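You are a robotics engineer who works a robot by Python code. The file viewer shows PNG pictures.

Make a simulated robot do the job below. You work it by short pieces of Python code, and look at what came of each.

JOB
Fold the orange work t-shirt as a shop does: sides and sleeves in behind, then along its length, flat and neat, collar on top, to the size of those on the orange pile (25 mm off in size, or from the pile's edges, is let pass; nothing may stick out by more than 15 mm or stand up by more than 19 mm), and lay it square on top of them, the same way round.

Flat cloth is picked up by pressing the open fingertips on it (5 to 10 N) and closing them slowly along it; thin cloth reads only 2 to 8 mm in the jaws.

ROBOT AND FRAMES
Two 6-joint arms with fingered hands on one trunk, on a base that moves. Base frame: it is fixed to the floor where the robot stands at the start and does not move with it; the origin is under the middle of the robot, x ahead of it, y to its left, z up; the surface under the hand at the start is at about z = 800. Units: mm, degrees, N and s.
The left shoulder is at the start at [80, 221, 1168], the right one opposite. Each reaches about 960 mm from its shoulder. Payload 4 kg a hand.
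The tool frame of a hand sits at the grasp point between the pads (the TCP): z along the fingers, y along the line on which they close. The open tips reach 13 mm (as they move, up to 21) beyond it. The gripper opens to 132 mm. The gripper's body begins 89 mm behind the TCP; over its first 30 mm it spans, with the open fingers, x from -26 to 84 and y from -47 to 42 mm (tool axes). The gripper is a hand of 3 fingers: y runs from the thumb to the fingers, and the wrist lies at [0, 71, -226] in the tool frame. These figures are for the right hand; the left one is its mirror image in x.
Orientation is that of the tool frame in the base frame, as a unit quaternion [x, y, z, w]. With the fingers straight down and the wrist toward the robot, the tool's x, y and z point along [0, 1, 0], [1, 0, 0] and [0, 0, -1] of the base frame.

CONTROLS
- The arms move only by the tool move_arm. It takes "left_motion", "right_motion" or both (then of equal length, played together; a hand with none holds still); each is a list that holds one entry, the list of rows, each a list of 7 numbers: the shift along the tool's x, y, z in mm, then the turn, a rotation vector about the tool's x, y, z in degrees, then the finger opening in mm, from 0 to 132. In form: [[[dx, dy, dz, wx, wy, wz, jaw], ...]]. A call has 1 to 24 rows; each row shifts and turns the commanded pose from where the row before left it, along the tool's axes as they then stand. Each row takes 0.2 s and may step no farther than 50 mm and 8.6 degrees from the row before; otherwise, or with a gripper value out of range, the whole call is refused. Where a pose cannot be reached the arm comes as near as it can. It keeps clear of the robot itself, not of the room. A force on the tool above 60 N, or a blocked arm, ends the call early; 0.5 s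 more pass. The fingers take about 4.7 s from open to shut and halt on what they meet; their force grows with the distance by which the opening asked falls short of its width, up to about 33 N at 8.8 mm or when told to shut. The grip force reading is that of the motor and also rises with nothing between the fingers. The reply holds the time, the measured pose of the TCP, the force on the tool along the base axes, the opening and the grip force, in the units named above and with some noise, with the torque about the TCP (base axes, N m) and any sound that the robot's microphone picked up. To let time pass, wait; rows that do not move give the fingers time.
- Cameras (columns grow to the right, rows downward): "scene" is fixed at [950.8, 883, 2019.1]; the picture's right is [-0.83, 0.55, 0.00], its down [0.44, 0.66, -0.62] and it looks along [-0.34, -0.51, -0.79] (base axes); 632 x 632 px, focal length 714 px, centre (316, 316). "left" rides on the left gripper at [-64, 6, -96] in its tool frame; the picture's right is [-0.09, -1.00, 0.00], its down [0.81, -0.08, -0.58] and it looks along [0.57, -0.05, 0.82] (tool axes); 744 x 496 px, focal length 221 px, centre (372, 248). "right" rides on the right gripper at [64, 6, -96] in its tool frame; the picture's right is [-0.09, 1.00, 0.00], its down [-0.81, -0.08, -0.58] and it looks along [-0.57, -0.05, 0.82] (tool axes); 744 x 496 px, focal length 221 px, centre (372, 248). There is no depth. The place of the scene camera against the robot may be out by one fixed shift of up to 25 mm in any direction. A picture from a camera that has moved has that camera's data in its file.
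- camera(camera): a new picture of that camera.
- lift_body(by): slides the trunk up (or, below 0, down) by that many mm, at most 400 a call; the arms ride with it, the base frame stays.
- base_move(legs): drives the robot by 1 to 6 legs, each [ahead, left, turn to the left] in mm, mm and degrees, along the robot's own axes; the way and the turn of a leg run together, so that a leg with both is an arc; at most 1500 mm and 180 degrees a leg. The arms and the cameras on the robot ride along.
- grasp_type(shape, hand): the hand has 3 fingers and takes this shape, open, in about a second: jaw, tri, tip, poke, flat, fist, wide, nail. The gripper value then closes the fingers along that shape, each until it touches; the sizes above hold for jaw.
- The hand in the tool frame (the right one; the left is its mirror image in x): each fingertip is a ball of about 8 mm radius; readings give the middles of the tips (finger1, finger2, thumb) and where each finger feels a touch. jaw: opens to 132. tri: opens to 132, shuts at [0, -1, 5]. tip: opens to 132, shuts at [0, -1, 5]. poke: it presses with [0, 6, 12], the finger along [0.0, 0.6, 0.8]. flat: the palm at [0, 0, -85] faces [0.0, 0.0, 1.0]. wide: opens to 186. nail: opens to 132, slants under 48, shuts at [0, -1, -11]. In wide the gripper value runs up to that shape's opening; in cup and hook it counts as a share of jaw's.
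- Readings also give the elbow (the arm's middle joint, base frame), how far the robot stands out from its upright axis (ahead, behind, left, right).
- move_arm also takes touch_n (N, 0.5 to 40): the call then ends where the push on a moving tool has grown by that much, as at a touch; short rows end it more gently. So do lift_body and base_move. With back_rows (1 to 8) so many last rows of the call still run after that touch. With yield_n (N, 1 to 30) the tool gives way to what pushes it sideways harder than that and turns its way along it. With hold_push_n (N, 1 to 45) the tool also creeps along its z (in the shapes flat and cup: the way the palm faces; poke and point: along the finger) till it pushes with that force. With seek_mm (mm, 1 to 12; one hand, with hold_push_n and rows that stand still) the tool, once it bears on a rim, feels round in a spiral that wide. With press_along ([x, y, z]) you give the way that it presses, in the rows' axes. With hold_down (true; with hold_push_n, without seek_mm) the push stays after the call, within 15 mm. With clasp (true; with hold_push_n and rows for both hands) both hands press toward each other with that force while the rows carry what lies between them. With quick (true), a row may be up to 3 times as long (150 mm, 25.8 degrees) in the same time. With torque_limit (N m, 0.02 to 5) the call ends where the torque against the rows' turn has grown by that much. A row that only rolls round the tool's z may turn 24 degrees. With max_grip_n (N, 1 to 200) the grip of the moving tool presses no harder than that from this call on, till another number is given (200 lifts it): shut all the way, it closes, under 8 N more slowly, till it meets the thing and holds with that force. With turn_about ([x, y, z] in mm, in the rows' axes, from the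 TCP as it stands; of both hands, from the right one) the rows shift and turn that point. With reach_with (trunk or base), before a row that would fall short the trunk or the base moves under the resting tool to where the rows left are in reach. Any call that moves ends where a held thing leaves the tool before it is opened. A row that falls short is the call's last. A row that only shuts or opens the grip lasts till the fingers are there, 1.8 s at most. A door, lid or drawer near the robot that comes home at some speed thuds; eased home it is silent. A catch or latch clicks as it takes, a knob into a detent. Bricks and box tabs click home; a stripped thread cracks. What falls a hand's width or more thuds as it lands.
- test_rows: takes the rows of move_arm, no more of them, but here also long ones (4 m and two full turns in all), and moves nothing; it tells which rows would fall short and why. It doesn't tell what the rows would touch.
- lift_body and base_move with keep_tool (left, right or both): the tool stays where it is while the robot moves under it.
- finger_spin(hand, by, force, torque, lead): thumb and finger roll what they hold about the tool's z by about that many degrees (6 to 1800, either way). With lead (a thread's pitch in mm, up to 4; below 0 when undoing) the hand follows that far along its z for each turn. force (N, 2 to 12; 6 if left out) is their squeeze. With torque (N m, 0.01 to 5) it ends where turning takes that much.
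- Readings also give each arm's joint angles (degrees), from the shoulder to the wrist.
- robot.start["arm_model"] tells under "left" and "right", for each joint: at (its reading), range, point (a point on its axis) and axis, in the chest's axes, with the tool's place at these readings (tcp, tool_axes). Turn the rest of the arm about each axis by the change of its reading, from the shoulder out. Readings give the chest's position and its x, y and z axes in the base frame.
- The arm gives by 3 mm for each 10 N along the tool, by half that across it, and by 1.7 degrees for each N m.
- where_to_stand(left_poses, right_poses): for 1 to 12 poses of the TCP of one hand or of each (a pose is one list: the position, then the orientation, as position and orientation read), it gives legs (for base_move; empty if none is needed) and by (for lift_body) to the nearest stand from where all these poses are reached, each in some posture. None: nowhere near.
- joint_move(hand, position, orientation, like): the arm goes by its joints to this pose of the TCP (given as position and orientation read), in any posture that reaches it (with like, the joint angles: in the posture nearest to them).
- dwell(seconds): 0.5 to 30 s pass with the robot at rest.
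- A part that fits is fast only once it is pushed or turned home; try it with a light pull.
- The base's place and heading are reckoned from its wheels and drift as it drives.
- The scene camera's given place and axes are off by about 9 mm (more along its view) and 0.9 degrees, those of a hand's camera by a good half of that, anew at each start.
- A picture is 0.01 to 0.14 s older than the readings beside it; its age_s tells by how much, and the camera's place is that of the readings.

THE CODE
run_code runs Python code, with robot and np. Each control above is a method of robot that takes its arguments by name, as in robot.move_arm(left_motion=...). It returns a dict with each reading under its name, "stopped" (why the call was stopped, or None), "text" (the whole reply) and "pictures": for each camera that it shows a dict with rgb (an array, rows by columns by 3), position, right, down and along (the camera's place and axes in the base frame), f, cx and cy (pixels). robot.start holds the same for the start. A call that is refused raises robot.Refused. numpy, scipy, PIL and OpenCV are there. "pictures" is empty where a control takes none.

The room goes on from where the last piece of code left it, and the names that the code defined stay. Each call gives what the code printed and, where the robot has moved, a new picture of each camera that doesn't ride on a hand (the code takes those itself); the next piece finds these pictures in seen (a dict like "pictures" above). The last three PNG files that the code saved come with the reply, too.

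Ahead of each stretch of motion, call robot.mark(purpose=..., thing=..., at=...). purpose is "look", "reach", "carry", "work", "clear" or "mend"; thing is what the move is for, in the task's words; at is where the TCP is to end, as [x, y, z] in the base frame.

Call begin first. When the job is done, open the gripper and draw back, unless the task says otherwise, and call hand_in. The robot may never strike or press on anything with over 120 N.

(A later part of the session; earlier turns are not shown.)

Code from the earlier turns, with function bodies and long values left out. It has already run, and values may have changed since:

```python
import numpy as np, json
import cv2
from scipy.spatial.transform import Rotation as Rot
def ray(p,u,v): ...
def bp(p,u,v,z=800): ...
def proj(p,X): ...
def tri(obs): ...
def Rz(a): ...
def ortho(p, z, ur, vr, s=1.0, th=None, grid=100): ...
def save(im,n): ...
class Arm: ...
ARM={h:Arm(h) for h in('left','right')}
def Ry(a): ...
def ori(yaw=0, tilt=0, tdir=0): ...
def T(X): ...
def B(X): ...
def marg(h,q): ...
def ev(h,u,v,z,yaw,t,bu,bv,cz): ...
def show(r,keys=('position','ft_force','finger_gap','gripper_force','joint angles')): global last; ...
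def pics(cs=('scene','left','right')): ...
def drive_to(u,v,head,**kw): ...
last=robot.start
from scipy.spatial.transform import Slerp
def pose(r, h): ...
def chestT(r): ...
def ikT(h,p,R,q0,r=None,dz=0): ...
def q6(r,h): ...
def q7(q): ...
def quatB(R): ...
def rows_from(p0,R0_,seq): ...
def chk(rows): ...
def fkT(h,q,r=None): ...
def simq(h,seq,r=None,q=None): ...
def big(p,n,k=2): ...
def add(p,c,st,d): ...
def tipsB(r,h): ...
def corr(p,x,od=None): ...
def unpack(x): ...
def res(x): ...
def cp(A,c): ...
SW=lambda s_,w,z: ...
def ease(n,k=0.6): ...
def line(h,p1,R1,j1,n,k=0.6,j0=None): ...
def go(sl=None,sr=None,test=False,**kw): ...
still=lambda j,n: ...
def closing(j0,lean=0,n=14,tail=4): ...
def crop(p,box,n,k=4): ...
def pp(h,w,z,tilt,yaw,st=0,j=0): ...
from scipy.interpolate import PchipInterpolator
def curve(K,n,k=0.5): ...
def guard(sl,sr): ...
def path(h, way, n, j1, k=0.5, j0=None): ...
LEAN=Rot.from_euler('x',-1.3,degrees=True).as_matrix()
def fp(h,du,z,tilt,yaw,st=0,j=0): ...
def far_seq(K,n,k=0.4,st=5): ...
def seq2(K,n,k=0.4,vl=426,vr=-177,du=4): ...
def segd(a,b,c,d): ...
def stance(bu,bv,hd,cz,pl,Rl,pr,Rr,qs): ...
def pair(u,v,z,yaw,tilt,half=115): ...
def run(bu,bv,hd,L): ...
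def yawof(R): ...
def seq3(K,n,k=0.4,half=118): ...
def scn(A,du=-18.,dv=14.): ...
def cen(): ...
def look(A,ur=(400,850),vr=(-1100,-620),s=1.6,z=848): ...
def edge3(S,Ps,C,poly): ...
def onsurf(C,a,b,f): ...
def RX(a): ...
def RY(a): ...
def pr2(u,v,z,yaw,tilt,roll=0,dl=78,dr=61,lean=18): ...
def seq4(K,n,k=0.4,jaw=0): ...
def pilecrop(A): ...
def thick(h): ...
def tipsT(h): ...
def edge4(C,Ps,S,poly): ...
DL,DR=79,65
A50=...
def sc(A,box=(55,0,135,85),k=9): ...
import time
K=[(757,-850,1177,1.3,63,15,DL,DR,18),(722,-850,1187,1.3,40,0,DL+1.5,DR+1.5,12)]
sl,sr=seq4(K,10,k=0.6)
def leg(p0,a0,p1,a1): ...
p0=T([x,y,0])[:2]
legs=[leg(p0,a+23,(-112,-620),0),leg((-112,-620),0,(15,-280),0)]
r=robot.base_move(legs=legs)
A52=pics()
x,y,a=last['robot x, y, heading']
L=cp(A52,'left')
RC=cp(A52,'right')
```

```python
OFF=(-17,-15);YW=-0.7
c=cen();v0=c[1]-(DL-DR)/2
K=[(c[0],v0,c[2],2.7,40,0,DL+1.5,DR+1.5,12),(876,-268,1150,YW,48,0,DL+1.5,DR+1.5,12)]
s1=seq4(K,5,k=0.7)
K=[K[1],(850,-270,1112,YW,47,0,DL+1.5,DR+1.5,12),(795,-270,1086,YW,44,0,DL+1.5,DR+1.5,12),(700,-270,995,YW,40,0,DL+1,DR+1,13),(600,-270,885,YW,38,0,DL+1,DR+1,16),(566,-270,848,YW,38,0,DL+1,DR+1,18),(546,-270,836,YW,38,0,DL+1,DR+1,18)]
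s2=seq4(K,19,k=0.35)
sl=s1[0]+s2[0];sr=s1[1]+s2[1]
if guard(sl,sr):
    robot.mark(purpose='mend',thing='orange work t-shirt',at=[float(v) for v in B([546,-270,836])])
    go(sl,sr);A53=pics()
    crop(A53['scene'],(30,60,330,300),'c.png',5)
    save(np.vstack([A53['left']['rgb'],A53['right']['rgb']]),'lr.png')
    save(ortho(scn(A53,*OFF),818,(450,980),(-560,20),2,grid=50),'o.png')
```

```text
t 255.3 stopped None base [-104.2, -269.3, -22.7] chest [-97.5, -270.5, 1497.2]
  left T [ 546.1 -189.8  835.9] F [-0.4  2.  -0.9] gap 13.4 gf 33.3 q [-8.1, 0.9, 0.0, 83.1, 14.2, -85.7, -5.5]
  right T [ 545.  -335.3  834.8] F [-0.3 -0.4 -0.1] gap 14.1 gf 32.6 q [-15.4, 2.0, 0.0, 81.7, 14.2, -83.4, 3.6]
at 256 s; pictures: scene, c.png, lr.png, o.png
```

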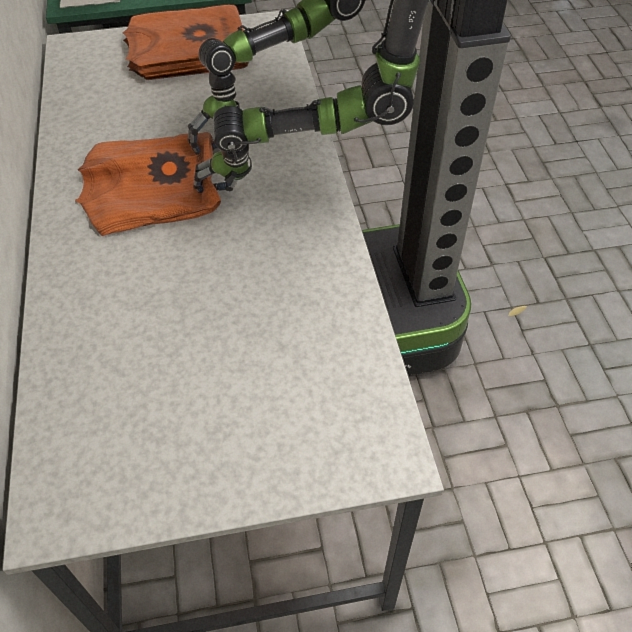

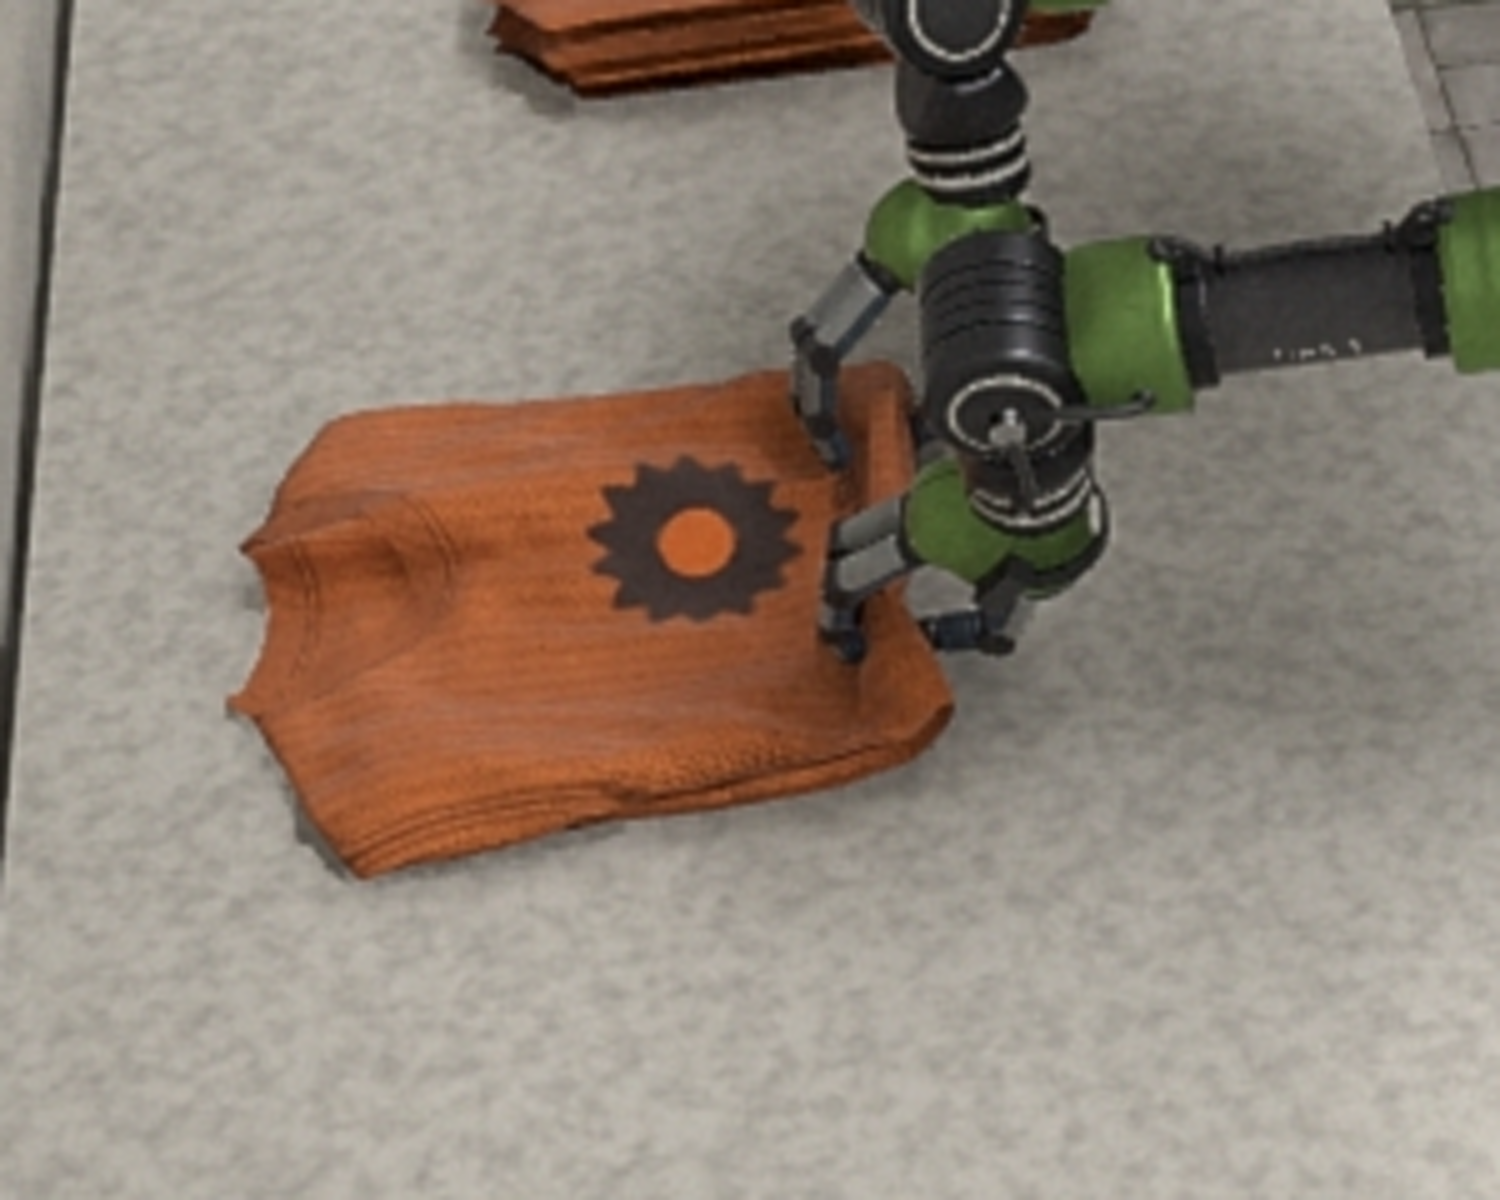

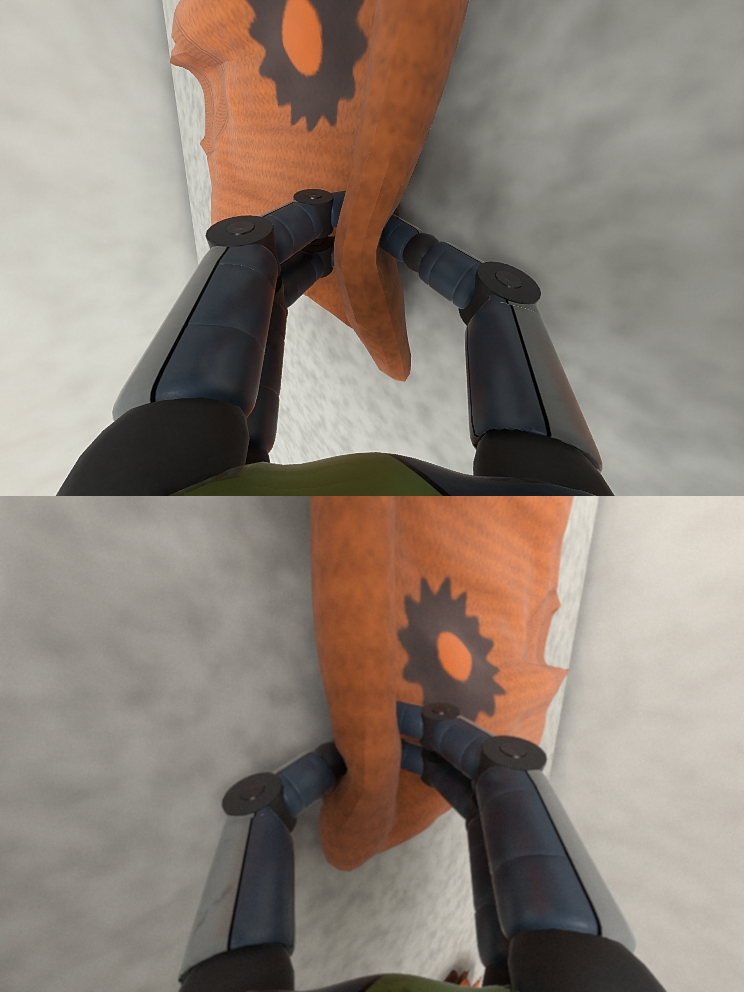

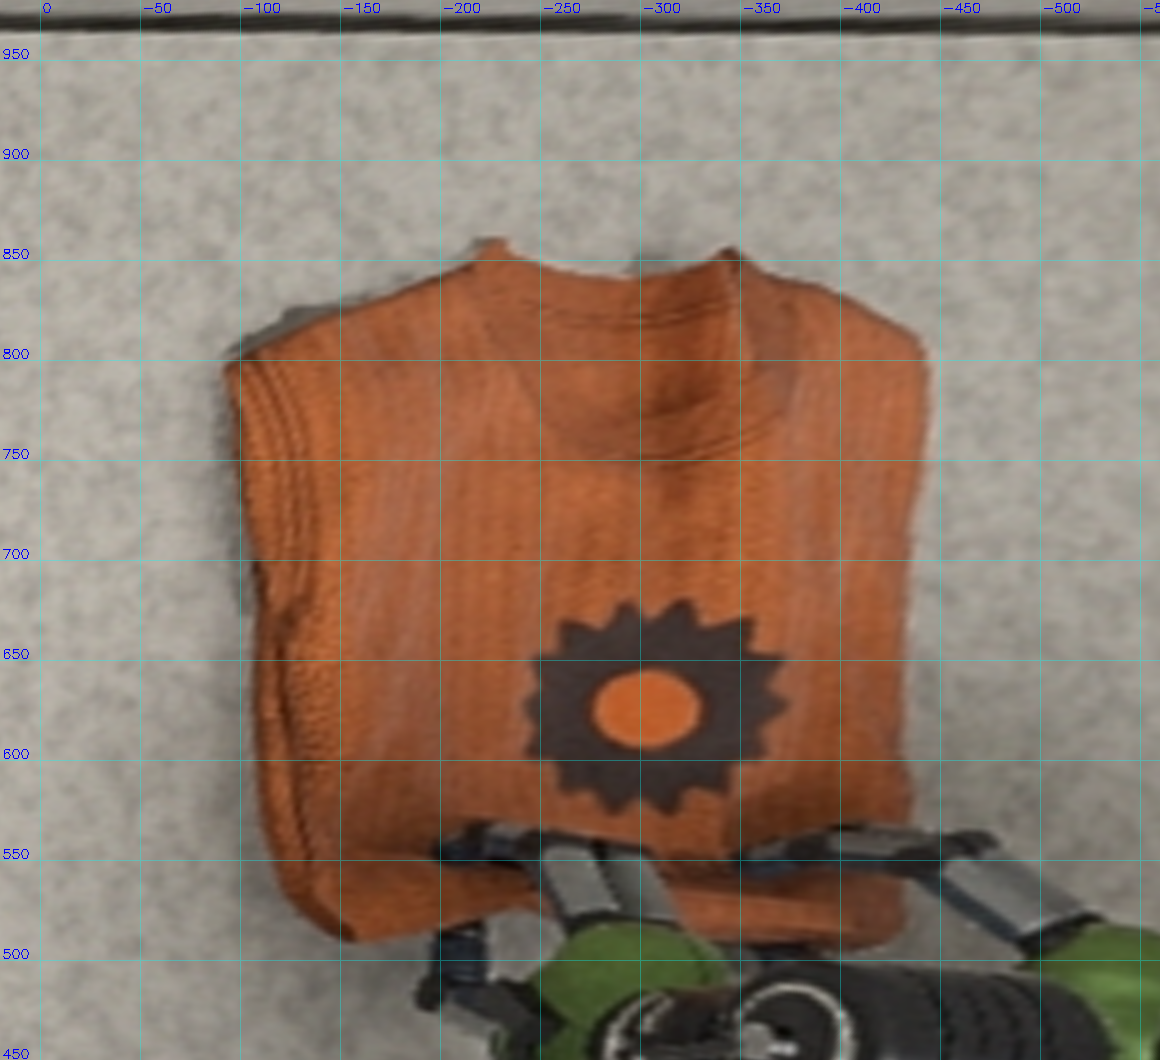

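```python
print(LEAN)
x,y,a=last['robot x, y, heading'];bu,bv=T([x,y,0])[:2];hd=a+23
def chkpose(cz,pl,Rl,pr,Rr,bu_=None,bv_=None):
    best=None
    out=[]
    for h,p,R in(('left',pl,Rl),('right',pr,Rr)):
        c=np.array([bu if bu_ is None else bu_,bv if bv_ is None else bv_,cz]);Q=Rz(np.radians(hd));b=None
        for sd in([-8,5,85,0,-90,0],[-8,40,50,0,-90,0],[-8,-30,110,0,-90,0]):
            q,e=ARM[h].ik(Q.T@(np.array(p)-c),Q.T@R,np.array(sd,float));m=marg(h,q)-e
            if b is None or m>b[0]: b=(round(m),q.round().tolist())
        out.append(b)
    return out
for cz in(1400,1340,1280):
    print(cz)
    for u,z,tl in((767,816,0),(767,816,10),(700,980,15),(520,1070,30),(520,1070,45),(360,960,30),(235,825,10),(235,825,30)):
        print('  ',(u,z,tl),chkpose(cz,(u,-105,z),ori(0,tl,0),(u,-430,z),ori(0,tl,0)))
```

```text
[[ 1. -0.  0.]
 [ 0.  1.  0.]
 [-0. -0.  1.]]
1400
   (767, 816, 0) [(-80, [-3.0, 58.0, 12.0, 2.0, -100.0, 3.0]), (-81, [-6.0, 58.0, 12.0, 4.0, -100.0, 6.0])]
   (767, 816, 10) [(-50, [-3.0, 57.0, 12.0, 2.0, -93.0, 3.0]), (-50, [-6.0, 57.0, 12.0, 3.0, -93.0, 6.0])]
   (700, 980, 15) [(-53, [-4.0, 63.0, 22.0, 2.0, -115.0, 4.0]), (-51, [-7.0, 63.0, 23.0, 3.0, -115.0, 8.0])]
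   (520, 1070, 30) [(-132, [-6.0, -5.0, 130.0, 1.0, -115.0, 6.0]), (-131, [-12.0, -4.0, 129.0, 2.0, -115.0, 14.0])]
   (520, 1070, 45) [(-68, [-7.0, -5.0, 135.0, -1.0, -115.0, 6.0]), (-68, [-14.0, -4.0, 134.0, -2.0, -115.0, 13.0])]
   (360, 960, 30) [(-52, [-10.0, -29.0, 142.0, 2.0, -115.0, 11.0]), (-53, [-21.0, -27.0, 141.0, 3.0, -115.0, 23.0])]
   (235, 825, 10) [(-34, [-14.0, -36.0, 127.0, 7.0, -115.0, 16.0]), (-30, [-27.0, -33.0, 126.0, 14.0, -115.0, 32.0])]
   (235, 825, 30) [(15, [-21.0, -45.0, 132.0, 4.0, -97.0, 21.0]), (16, [-40.0, -41.0, 131.0, 7.0, -98.0, 40.0])]
1340
   (767, 816, 0) [(-62, [-3.0, 62.0, 12.0, 2.0, -106.0, 3.0]), (-62, [-6.0, 62.0, 12.0, 4.0, -106.0, 6.0])]
   (767, 816, 10) [(-29, [-3.0, 62.0, 12.0, 2.0, -99.0, 3.0]), (-30, [-6.0, 62.0, 12.0, 3.0, -99.0, 6.0])]
   (700, 980, 15) [(-63, [-4.0, 78.0, 2.0, 2.0, -112.0, 4.0]), (-61, [-7.0, 78.0, 2.0, 3.0, -112.0, 8.0])]
   (520, 1070, 30) [(-166, [-6.0, -5.0, 135.0, 1.0, -115.0, 6.0]), (-166, [-12.0, -4.0, 135.0, 1.0, -115.0, 14.0])]
   (520, 1070, 45) [(-102, [-7.0, -4.0, 140.0, -1.0, -115.0, 6.0]), (-103, [-14.0, -3.0, 139.0, -3.0, -115.0, 12.0])]
   (360, 960, 30) [(-85, [-11.0, -30.0, 147.0, 2.0, -115.0, 11.0]), (-86, [-22.0, -29.0, 147.0, 3.0, -115.0, 23.0])]
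   (235, 825, 10) [(-62, [-17.0, -42.0, 138.0, 8.0, -115.0, 20.0]), (-58, [-32.0, -38.0, 137.0, 15.0, -115.0, 37.0])]
   (235, 825, 30) [(4, [-21.0, -45.0, 143.0, 4.0, -107.0, 21.0]), (6, [-40.0, -41.0, 141.0, 7.0, -108.0, 42.0])]
1280
   (767, 816, 0) [(-52, [-3.0, 66.0, 12.0, 2.0, -112.0, 3.0]), (-52, [-6.0, 66.0, 12.0, 4.0, -112.0, 6.0])]
   (767, 816, 10) [(-13, [-3.0, 66.0, 12.0, 2.0, -106.0, 3.0]), (-14, [-6.0, 66.0, 12.0, 3.0, -105.0, 7.0])]
   (700, 980, 15) [(-72, [-4.0, 82.0, 2.0, 2.0, -115.0, 4.0]), (-71, [-7.0, 82.0, 2.0, 3.0, -115.0, 8.0])]
   (520, 1070, 30) [(-200, [-6.0, -4.0, 140.0, 1.0, -115.0, 6.0]), (-200, [-13.0, -3.0, 139.0, 1.0, -115.0, 14.0])]
   (520, 1070, 45) [(-136, [-7.0, -3.0, 144.0, -1.0, -115.0, 5.0]), (-137, [-14.0, -2.0, 143.0, -3.0, -115.0, 12.0])]
   (360, 960, 30) [(-129, [-11.0, -27.0, 147.0, 1.0, -115.0, 11.0]), (-128, [-22.0, -26.0, 147.0, 2.0, -115.0, 24.0])]
   (235, 825, 10) [(-89, [-22.0, -47.0, 147.0, 10.0, -115.0, 25.0]), (-84, [-37.0, -43.0, 147.0, 17.0, -115.0, 44.0])]
   (235, 825, 30) [(-30, [-22.0, -42.0, 147.0, 4.0, -115.0, 23.0]), (-22, [-41.0, -39.0, 147.0, 7.0, -115.0, 44.0])]
at 256 s; pictures: none, as the robot has not moved
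```

```python
def hp(h,u,v,z,roll,tilt,lean):
    # roll: turn about the vertical (left +, right mirrored); tilt: fingers forward; lean: wrist outward
    s=1 if h=='left' else -1
    return np.array([u,v,z],float),Rz(np.radians(YW))@ori(0,tilt,0)@ori(0,0,0).T@RX(-s*lean)@ori(s*roll,0,0)
def chk2(cz,bu_,u,vc,half,z,roll,tilt,lean):
    a=hp('left',u,vc+half,z,roll,tilt,lean);b=hp('right',u,vc-half,z,roll,tilt,lean)
    o=chkpose(cz,*a,*b,bu_=bu_);qs_={'left':np.array(o[0][1]),'right':np.array(o[1][1])}
    d=stance(bu_,bv,hd,cz,*a,*b,qs_)[1]
    print((cz,bu_,u,half,z,roll,tilt,lean),o,round(d))
for cz in(1400,1350,1300):
    chk2(cz,100,797,-295,145,816,90,0,0);chk2(cz,100,797,-295,145,880,90,5,0)
print()
for cz,b_,u,z,roll,tl,ln in[(1350,100,760,900,70,15,15),(1350,100,700,1000,40,35,30),(1350,100,700,1000,40,45,30),(1450,100,660,1050,20,40,35),(1450,-100,460,1050,-10,40,35),(1450,-250,310,950,-50,25,35),(1450,-250,215,830,-90,5,35),(1350,-250,215,830,-90,5,35),(1350,-250,215,830,-90,15,35)]:
    chk2(cz,b_,u,-295,122,z,roll,tl,ln)
```

```text
(1400, 100, 797, 145, 816, 90, 0, 0) [(19, [-1.0, 50.0, 21.0, 42.0, -76.0, 78.0]), (25, [0.0, 47.0, 27.0, 41.0, -77.0, 80.0])] 290
(1400, 100, 797, 145, 880, 90, 5, 0) [(27, [-1.0, 38.0, 55.0, 40.0, -88.0, 89.0]), (27, [0.0, 37.0, 57.0, 40.0, -88.0, 89.0])] 290
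(1350, 100, 797, 145, 816, 90, 0, 0) [(28, [-1.0, 43.0, 43.0, 40.0, -87.0, 88.0]), (28, [0.0, 42.0, 45.0, 40.0, -87.0, 89.0])] 290
(1350, 100, 797, 145, 880, 90, 5, 0) [(21, [-1.0, 38.0, 63.0, 40.0, -94.0, 94.0]), (20, [0.0, 37.0, 65.0, 40.0, -95.0, 95.0])] 290
(1300, 100, 797, 145, 816, 90, 0, 0) [(21, [-1.0, 42.0, 54.0, 40.0, -94.0, 94.0]), (21, [0.0, 41.0, 55.0, 40.0, -94.0, 95.0])] 290
(1300, 100, 797, 145, 880, 90, 5, 0) [(15, [-1.0, 39.0, 69.0, 41.0, -100.0, 99.0]), (15, [0.0, 38.0, 70.0, 41.0, -100.0, 100.0])] 290

(1350, 100, 760, 122, 900, 70, 15, 15) [(10, [2.0, 29.0, 76.0, 54.0, -105.0, 74.0]), (10, [3.0, 29.0, 78.0, 54.0, -105.0, 74.0])] 244
(1350, 100, 700, 122, 1000, 40, 35, 30) [(-39, [4.0, 17.0, 104.0, 58.0, -115.0, 41.0]), (-40, [6.0, 16.0, 105.0, 58.0, -115.0, 42.0])] 214
(1350, 100, 700, 122, 1000, 40, 45, 30) [(-13, [5.0, 15.0, 108.0, 55.0, -115.0, 33.0]), (-14, [7.0, 14.0, 109.0, 55.0, -115.0, 33.0])] 234
(1450, 100, 660, 122, 1050, 20, 40, 35) [(-37, [4.0, 7.0, 108.0, 45.0, -115.0, 9.0]), (-38, [6.0, 7.0, 109.0, 45.0, -115.0, 9.0])] 218
(1450, -100, 460, 122, 1050, -10, 40, 35) [(-32, [1.0, 7.0, 112.0, 24.0, -115.0, -21.0]), (-33, [3.0, 6.0, 113.0, 24.0, -115.0, -21.0])] 232
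(1450, -250, 310, 122, 950, -50, 25, 35) [(6, [-3.0, 10.0, 100.0, 2.0, -109.0, -56.0]), (6, [-1.0, 9.0, 101.0, 2.0, -109.0, -56.0])] 244
(1450, -250, 215, 122, 830, -90, 5, 35) [(27, [-5.0, -2.0, 94.0, -5.0, -88.0, -85.0]), (27, [-3.0, -2.0, 95.0, -5.0, -88.0, -86.0])] 244
(1350, -250, 215, 122, 830, -90, 5, 35) [(10, [-5.0, -0.0, 110.0, -5.0, -105.0, -87.0]), (10, [-3.0, -1.0, 111.0, -6.0, -105.0, -87.0])] 244
(1350, -250, 215, 122, 830, -90, 15, 35) [(21, [-6.0, -6.0, 115.0, -6.0, -94.0, -86.0]), (21, [-4.0, -7.0, 116.0, -6.0, -94.0, -86.0])] 244
at 256 s; pictures: none, as the robot has not moved
```

```python
def dual(WL,WR,n,jaws,k=0.4):
    # WL, WR: lists of (p,R) after the present pose, played on one clock
    P={h:[pose(last,h)]+list(W) for h,W in(('left',WL),('right',WR)) if W is not None}
    seg=np.max([[max(np.linalg.norm(b[0]-a[0]),5*np.degrees(Rot.from_matrix(a[1].T@b[1]).magnitude()))+1e-3 for a,b in zip(w[:-1],w[1:])] for w in P.values()],axis=0)
    d=np.r_[0,np.cumsum(seg)];d/=d[-1];t=np.clip(ease(n,k),0,1);out={}
    for h,w in P.items():
        f=PchipInterpolator(d,np.array([a[0] for a in w]));g=Slerp(d,Rot.from_matrix([a[1] for a in w]))
        J=jaws[h] if isinstance(jaws,dict) else jaws
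        jj=np.interp(t,d,J) if hasattr(J,'__len__') else np.full(n,J)
        out[h]=[(f(s_),g(s_).as_matrix(),float(j)) for s_,j in zip(t,jj)]
    return out.get('left'),out.get('right')
pl,Rl_=pose(last,'left');pr,Rr_=pose(last,'right')
up=np.array([0,0,2.]);bk=np.array([-42,0,8.])
rel_l=[(pl+up,Rl_,36)]+[(pl+up+bk*t,Rl_,38) for t in(0.15,0.5,0.85)]
rel_r=[(pr+up,Rr_,36)]+[(pr+up+bk*t,Rr_,38) for t in(0.15,0.5,0.85)]
sv=dict(last)
WL=[(pl+[-48,0,14],Rl_),hp('left',540,-170,935,30,28,12),hp('left',700,-150,962,90,4,0)]
WR=[(pr+[-48,0,14],Rr_),hp('right',540,-385,935,30,28,12),hp('right',700,-440,962,90,4,0)]
def from_(W,start):  # same as dual, from a given start
    return W
P0={'left':(rel_l[-1][0],Rl_),'right':(rel_r[-1][0],Rr_)}
_pose=pose
pose=lambda l,h:P0[h]
a,b=dual(WL,WR,19,[38,40,44,44],k=0.3)
pose=_pose
sl=rel_l+a;sr=rel_r+b
go(sl,sr,test=True)
```

```text
left (23, np.float64(18.9), np.float64(6.3)) max err 0.0 min margin 7.0 [  -3.2    3.2   97.4   30.2 -108.    28.3    0.     7. ]
right (23, np.float64(21.6), np.float64(6.3)) max err 0.0 min margin 9.0 [  -5.2    4.9   96.5   32.1 -106.    38.4    0.     9. ]
every row is in reach
left fingertips at the last pose, as now bent (base frame): [[601.0, -407.0, 960.0], [579.0, -398.0, 958.0], [583.0, -418.0, 962.0]]
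right fingertips at the last pose, as now bent (base frame): [[480.0, -691.0, 961.0], [458.0, -684.0, 959.0], [477.0, -669.0, 962.0]]
at 260 s; pictures: scene
```

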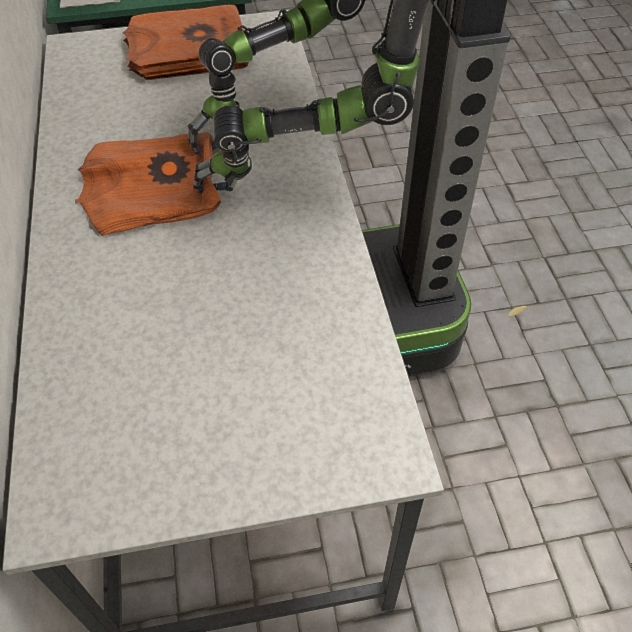

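```python
robot.mark(purpose='mend',thing='shoulders of the orange work t-shirt',at=[float(v) for v in B([797,-295,880])])
if guard(sl,sr):
    r=go(sl,sr)
    if r['stopped'] is None:
        r=robot.base_move(legs=[[88,0,0]]);show(r)
        r=robot.lift_body(by=-75);show(r)
        A54=pics();L=cp(A54,'left');RC=cp(A54,'right')
        save(np.hstack([ortho(L,818,(480,920),(-500,-50),1.7,grid=50),ortho(RC,818,(480,920),(-500,-50),1.7,grid=50)]),'o.png')
        save(np.vstack([A54['left']['rgb'],A54['right']['rgb']]),'lr.png')
        crop(A54['scene'],(30,60,330,300),'c.png',5)
```

```text
t 265.3 stopped None base [-104.2, -269.3, -22.7] chest [-94.7, -271.9, 1497.2]
  left T [ 700.3 -150.1  962.2] F [-0.2  0.1 -1.9] gap 42.6 gf 0.1 q [-1.6, 34.6, 0.0, 58.4, 39.6, -88.5, 89.6]
  right T [ 700.4 -439.6  963. ] F [-0.1 -0.  -0.5] gap 43.8 gf 0.0 q [0.4, 33.9, 0.0, 59.7, 39.9, -89.0, 89.9]
t 267.4 stopped None base [-20.7, -303.6, -23.0] chest [-16.6, -305.0, 1497.2]
  left T [ 786.5 -150.6  963.1] F [-0.1  0.3 -2.2] gap 42.6 gf 0.0 q [-1.6, 34.6, 0.0, 58.4, 39.6, -88.4, 89.5]
  right T [ 786.  -439.8  963.8] F [ 0.1 -0.7 -0.2] gap 43.8 gf 0.1 q [0.4, 33.9, 0.0, 59.7, 39.9, -88.9, 89.8]
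t 268.9 stopped None base [-20.6, -303.6, -23.0] chest [-14.6, -305.8, 1422.0]
  left T [ 787.7 -150.4  887.7] F [ 0.2  0.6 -2. ] gap 42.6 gf 0.0 q [-1.6, 34.5, 0.0, 58.6, 39.5, -88.6, 89.5]
  right T [ 787.7 -439.8  888.4] F [ 0.3 -0.4 -0.2] gap 43.8 gf 0.0 q [0.4, 33.9, 0.0, 59.8, 39.9, -89.0, 89.8]
at 269 s; pictures: scene, o.png, lr.png, c.png
```

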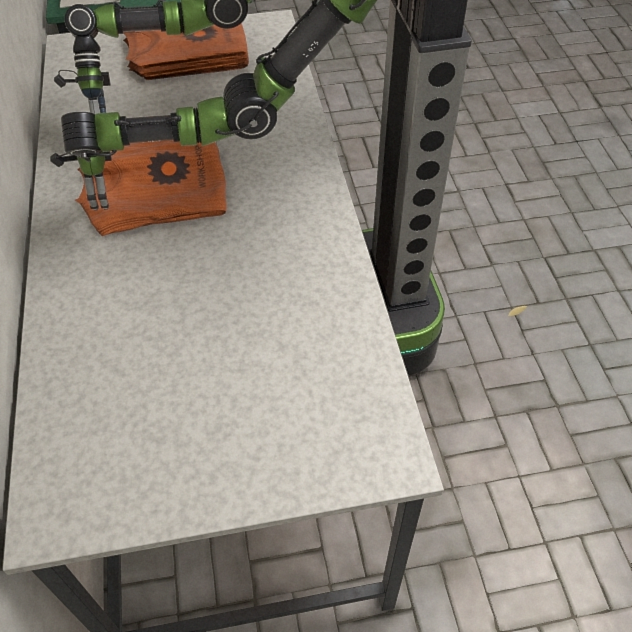

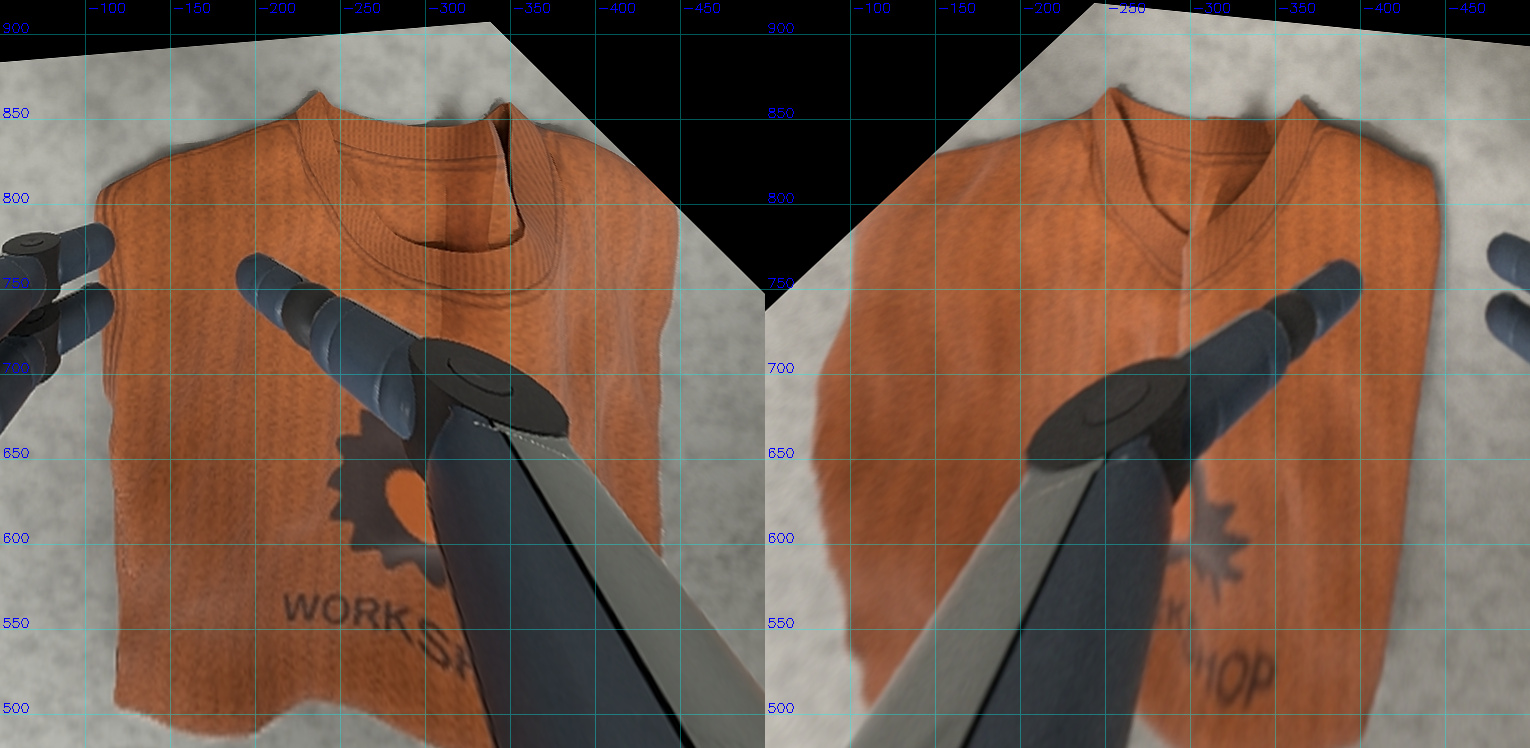

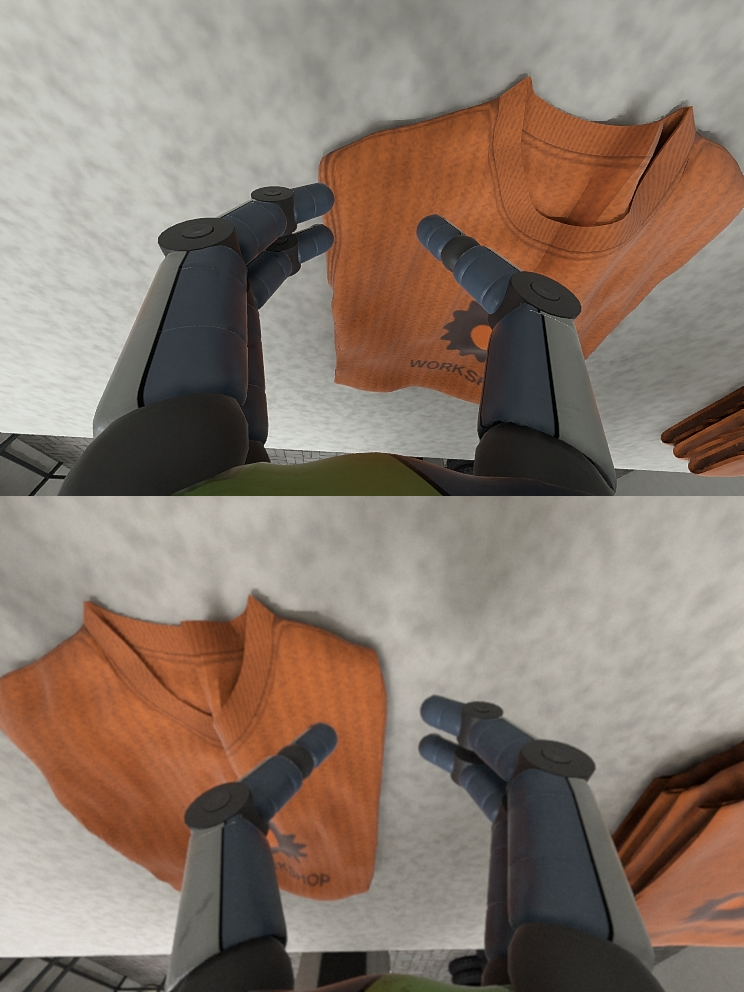

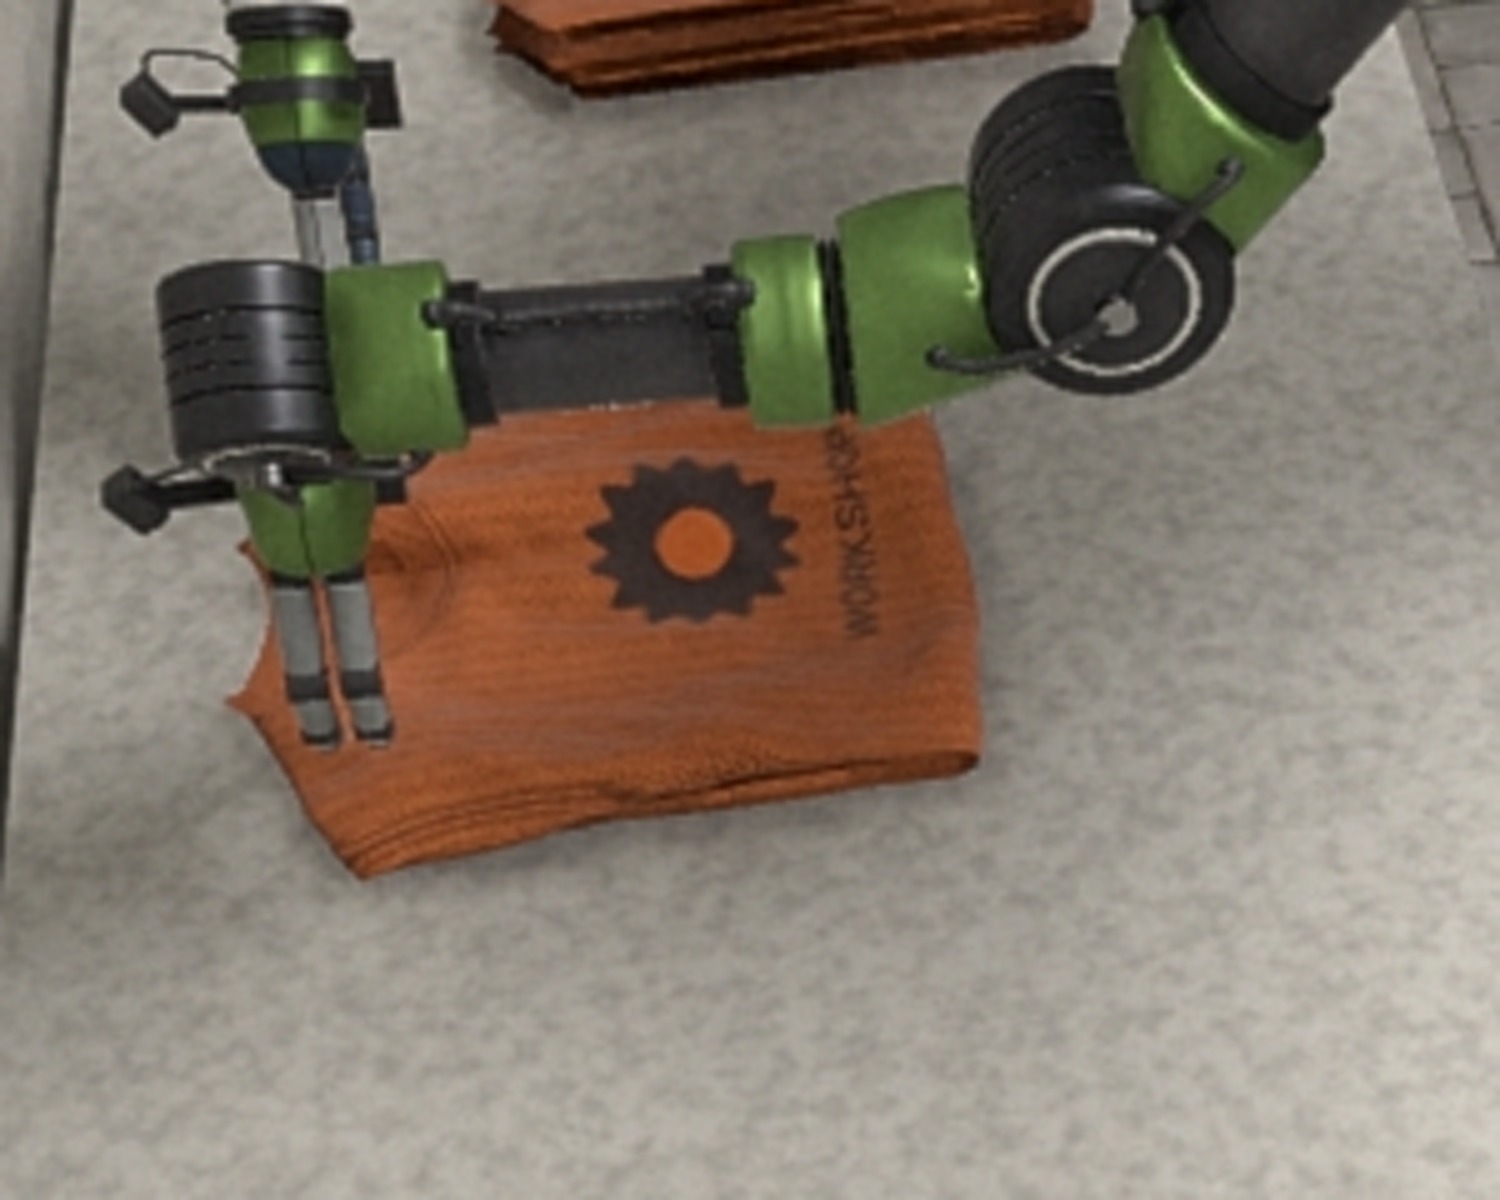

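```python
WL=[hp('left',812,-160,838,108,0,0)];WR=[hp('right',821,-397,840,108,0,0)]
sl,sr=dual(WL,WR,7,{'left':[42,40],'right':[43,37]},k=0.6)
if guard(sl,sr):
    robot.mark(purpose='mend',thing='shoulders of the orange work t-shirt',at=[float(v) for v in B([816,-280,820])])
    go(sl,sr)
    r=robot.move_arm(left_motion=still(40,8),right_motion=still(37,8),hold_push_n=6);show(r)
    A55=pics()
    save(cv2.resize(np.vstack([A55['left']['rgb'][60:380,100:650],A55['right']['rgb'][60:380,100:650]]),None,fx=2.2,fy=2.2,interpolation=cv2.INTER_CUBIC),'lr.png')
    print(np.round(tipsT('left')),np.round(tipsT('right')))
```

```text
t 271.5 stopped None base [-20.6, -303.6, -23.0] chest [-14.7, -305.7, 1422.3]
  left T [ 812.  -159.5  837.3] F [ 0.5 -0.4 -1.8] gap 41.1 gf 0.0 q [-2.7, 42.2, 0.0, 36.5, 40.3, -68.6, 98.0]
  right T [ 820.6 -397.7  840. ] F [ 0.5  0.3 -0.8] gap 37.3 gf 0.1 q [-3.9, 44.2, 0.0, 33.1, 40.5, -65.6, 99.3]
t 274.1 stopped None base [-20.7, -303.6, -23.0] chest [-16.6, -305.1, 1422.4]
  left T [ 814.8 -160.3  815.9] F [-2.  -0.7  8.5] gap 40.3 gf 0.1 q [-2.7, 49.9, 0.0, 17.4, 43.9, -60.2, 89.7]
  right T [ 819.9 -397.6  819.6] F [0.  0.4 2.2] gap 37.4 gf 0.2 q [-3.9, 51.3, 0.0, 15.3, 44.4, -57.7, 91.1]
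[[ 818. -128.  811.]
 [ 796. -137.  811.]
 [ 823. -187.  811.]] [[ 823. -427.  815.]
 [ 801. -419.  815.]
 [ 829. -372.  816.]]
at 274 s; pictures: scene, lr.png
```

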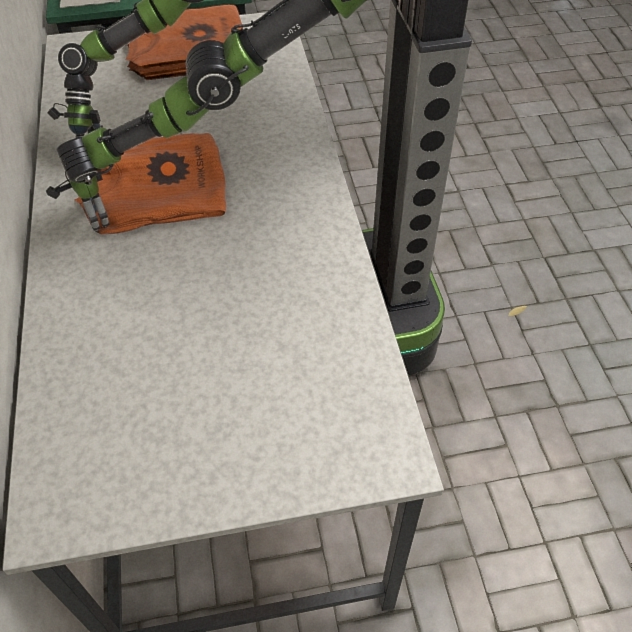

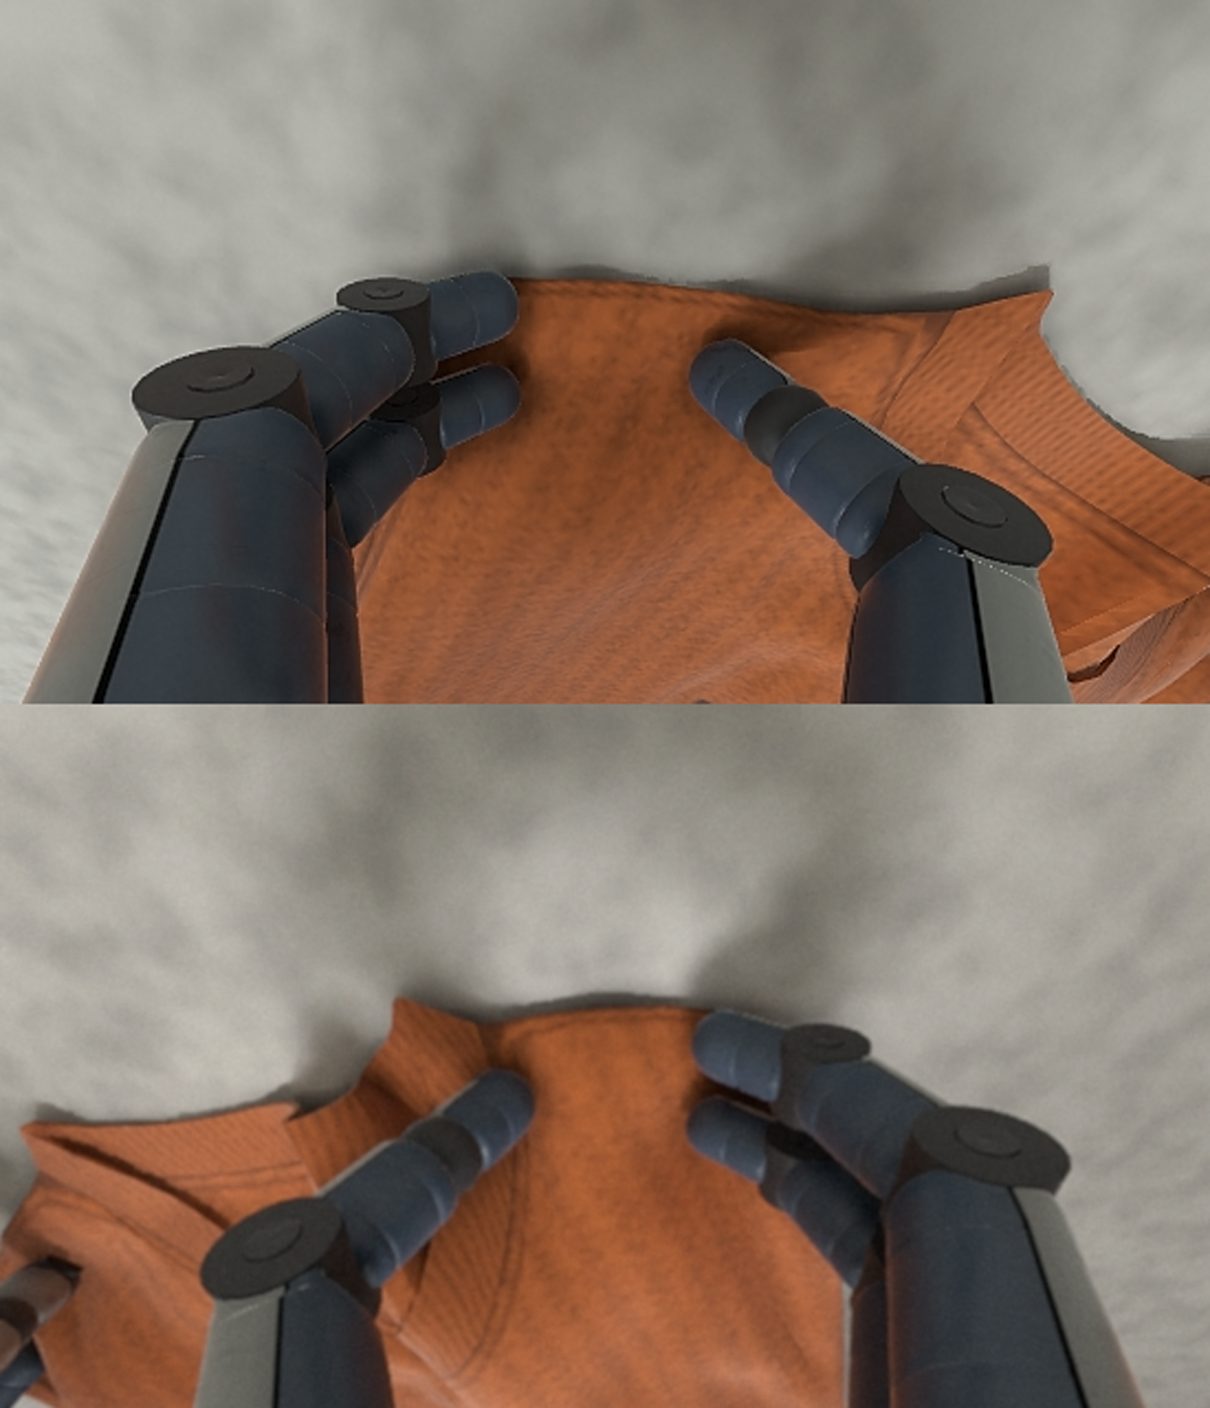

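```python
def cl(j0,n=10,pre=1,tail=3): return [[[0,0,0,0,0,0,float(j0)]]*pre+[[0,0,0,0,0,0,float(j)] for j in np.linspace(j0,0,n+1)[1:]]+[[0,0,0,0,0,0,0]]*tail]
r=robot.move_arm(left_motion=cl(40),right_motion=cl(37),hold_push_n=6);show(r);print(thick('left'),thick('right'))
A56=pics()
save(cv2.resize(np.vstack([A56['left']['rgb'][60:380,100:650],A56['right']['rgb'][60:380,100:650]]),None,fx=2.2,fy=2.2,interpolation=cv2.INTER_CUBIC),'lr.png')
```

```text
t 280.5 stopped None base [-20.6, -303.7, -23.0] chest [-16.3, -305.4, 1422.4]
  left T [ 815.3 -160.5  815.6] F [ 0.6 -1.2  7.8] gap 33.0 gf 0.0 q [-2.7, 49.6, 0.0, 18.0, 43.9, -60.2, 89.8]
  right T [ 819.6 -398.2  818.3] F [ 0.4 -0.   2.7] gap 31.8 gf 5.2 q [-3.9, 51.1, 0.0, 15.5, 44.4, -57.7, 91.1]
[(np.float64(-12.4), 35.9), (np.float64(11.6), 33.3)] [(np.float64(12.6), 32.9), (np.float64(-11.5), 32.7)]
at 281 s; pictures: scene, lr.png
```

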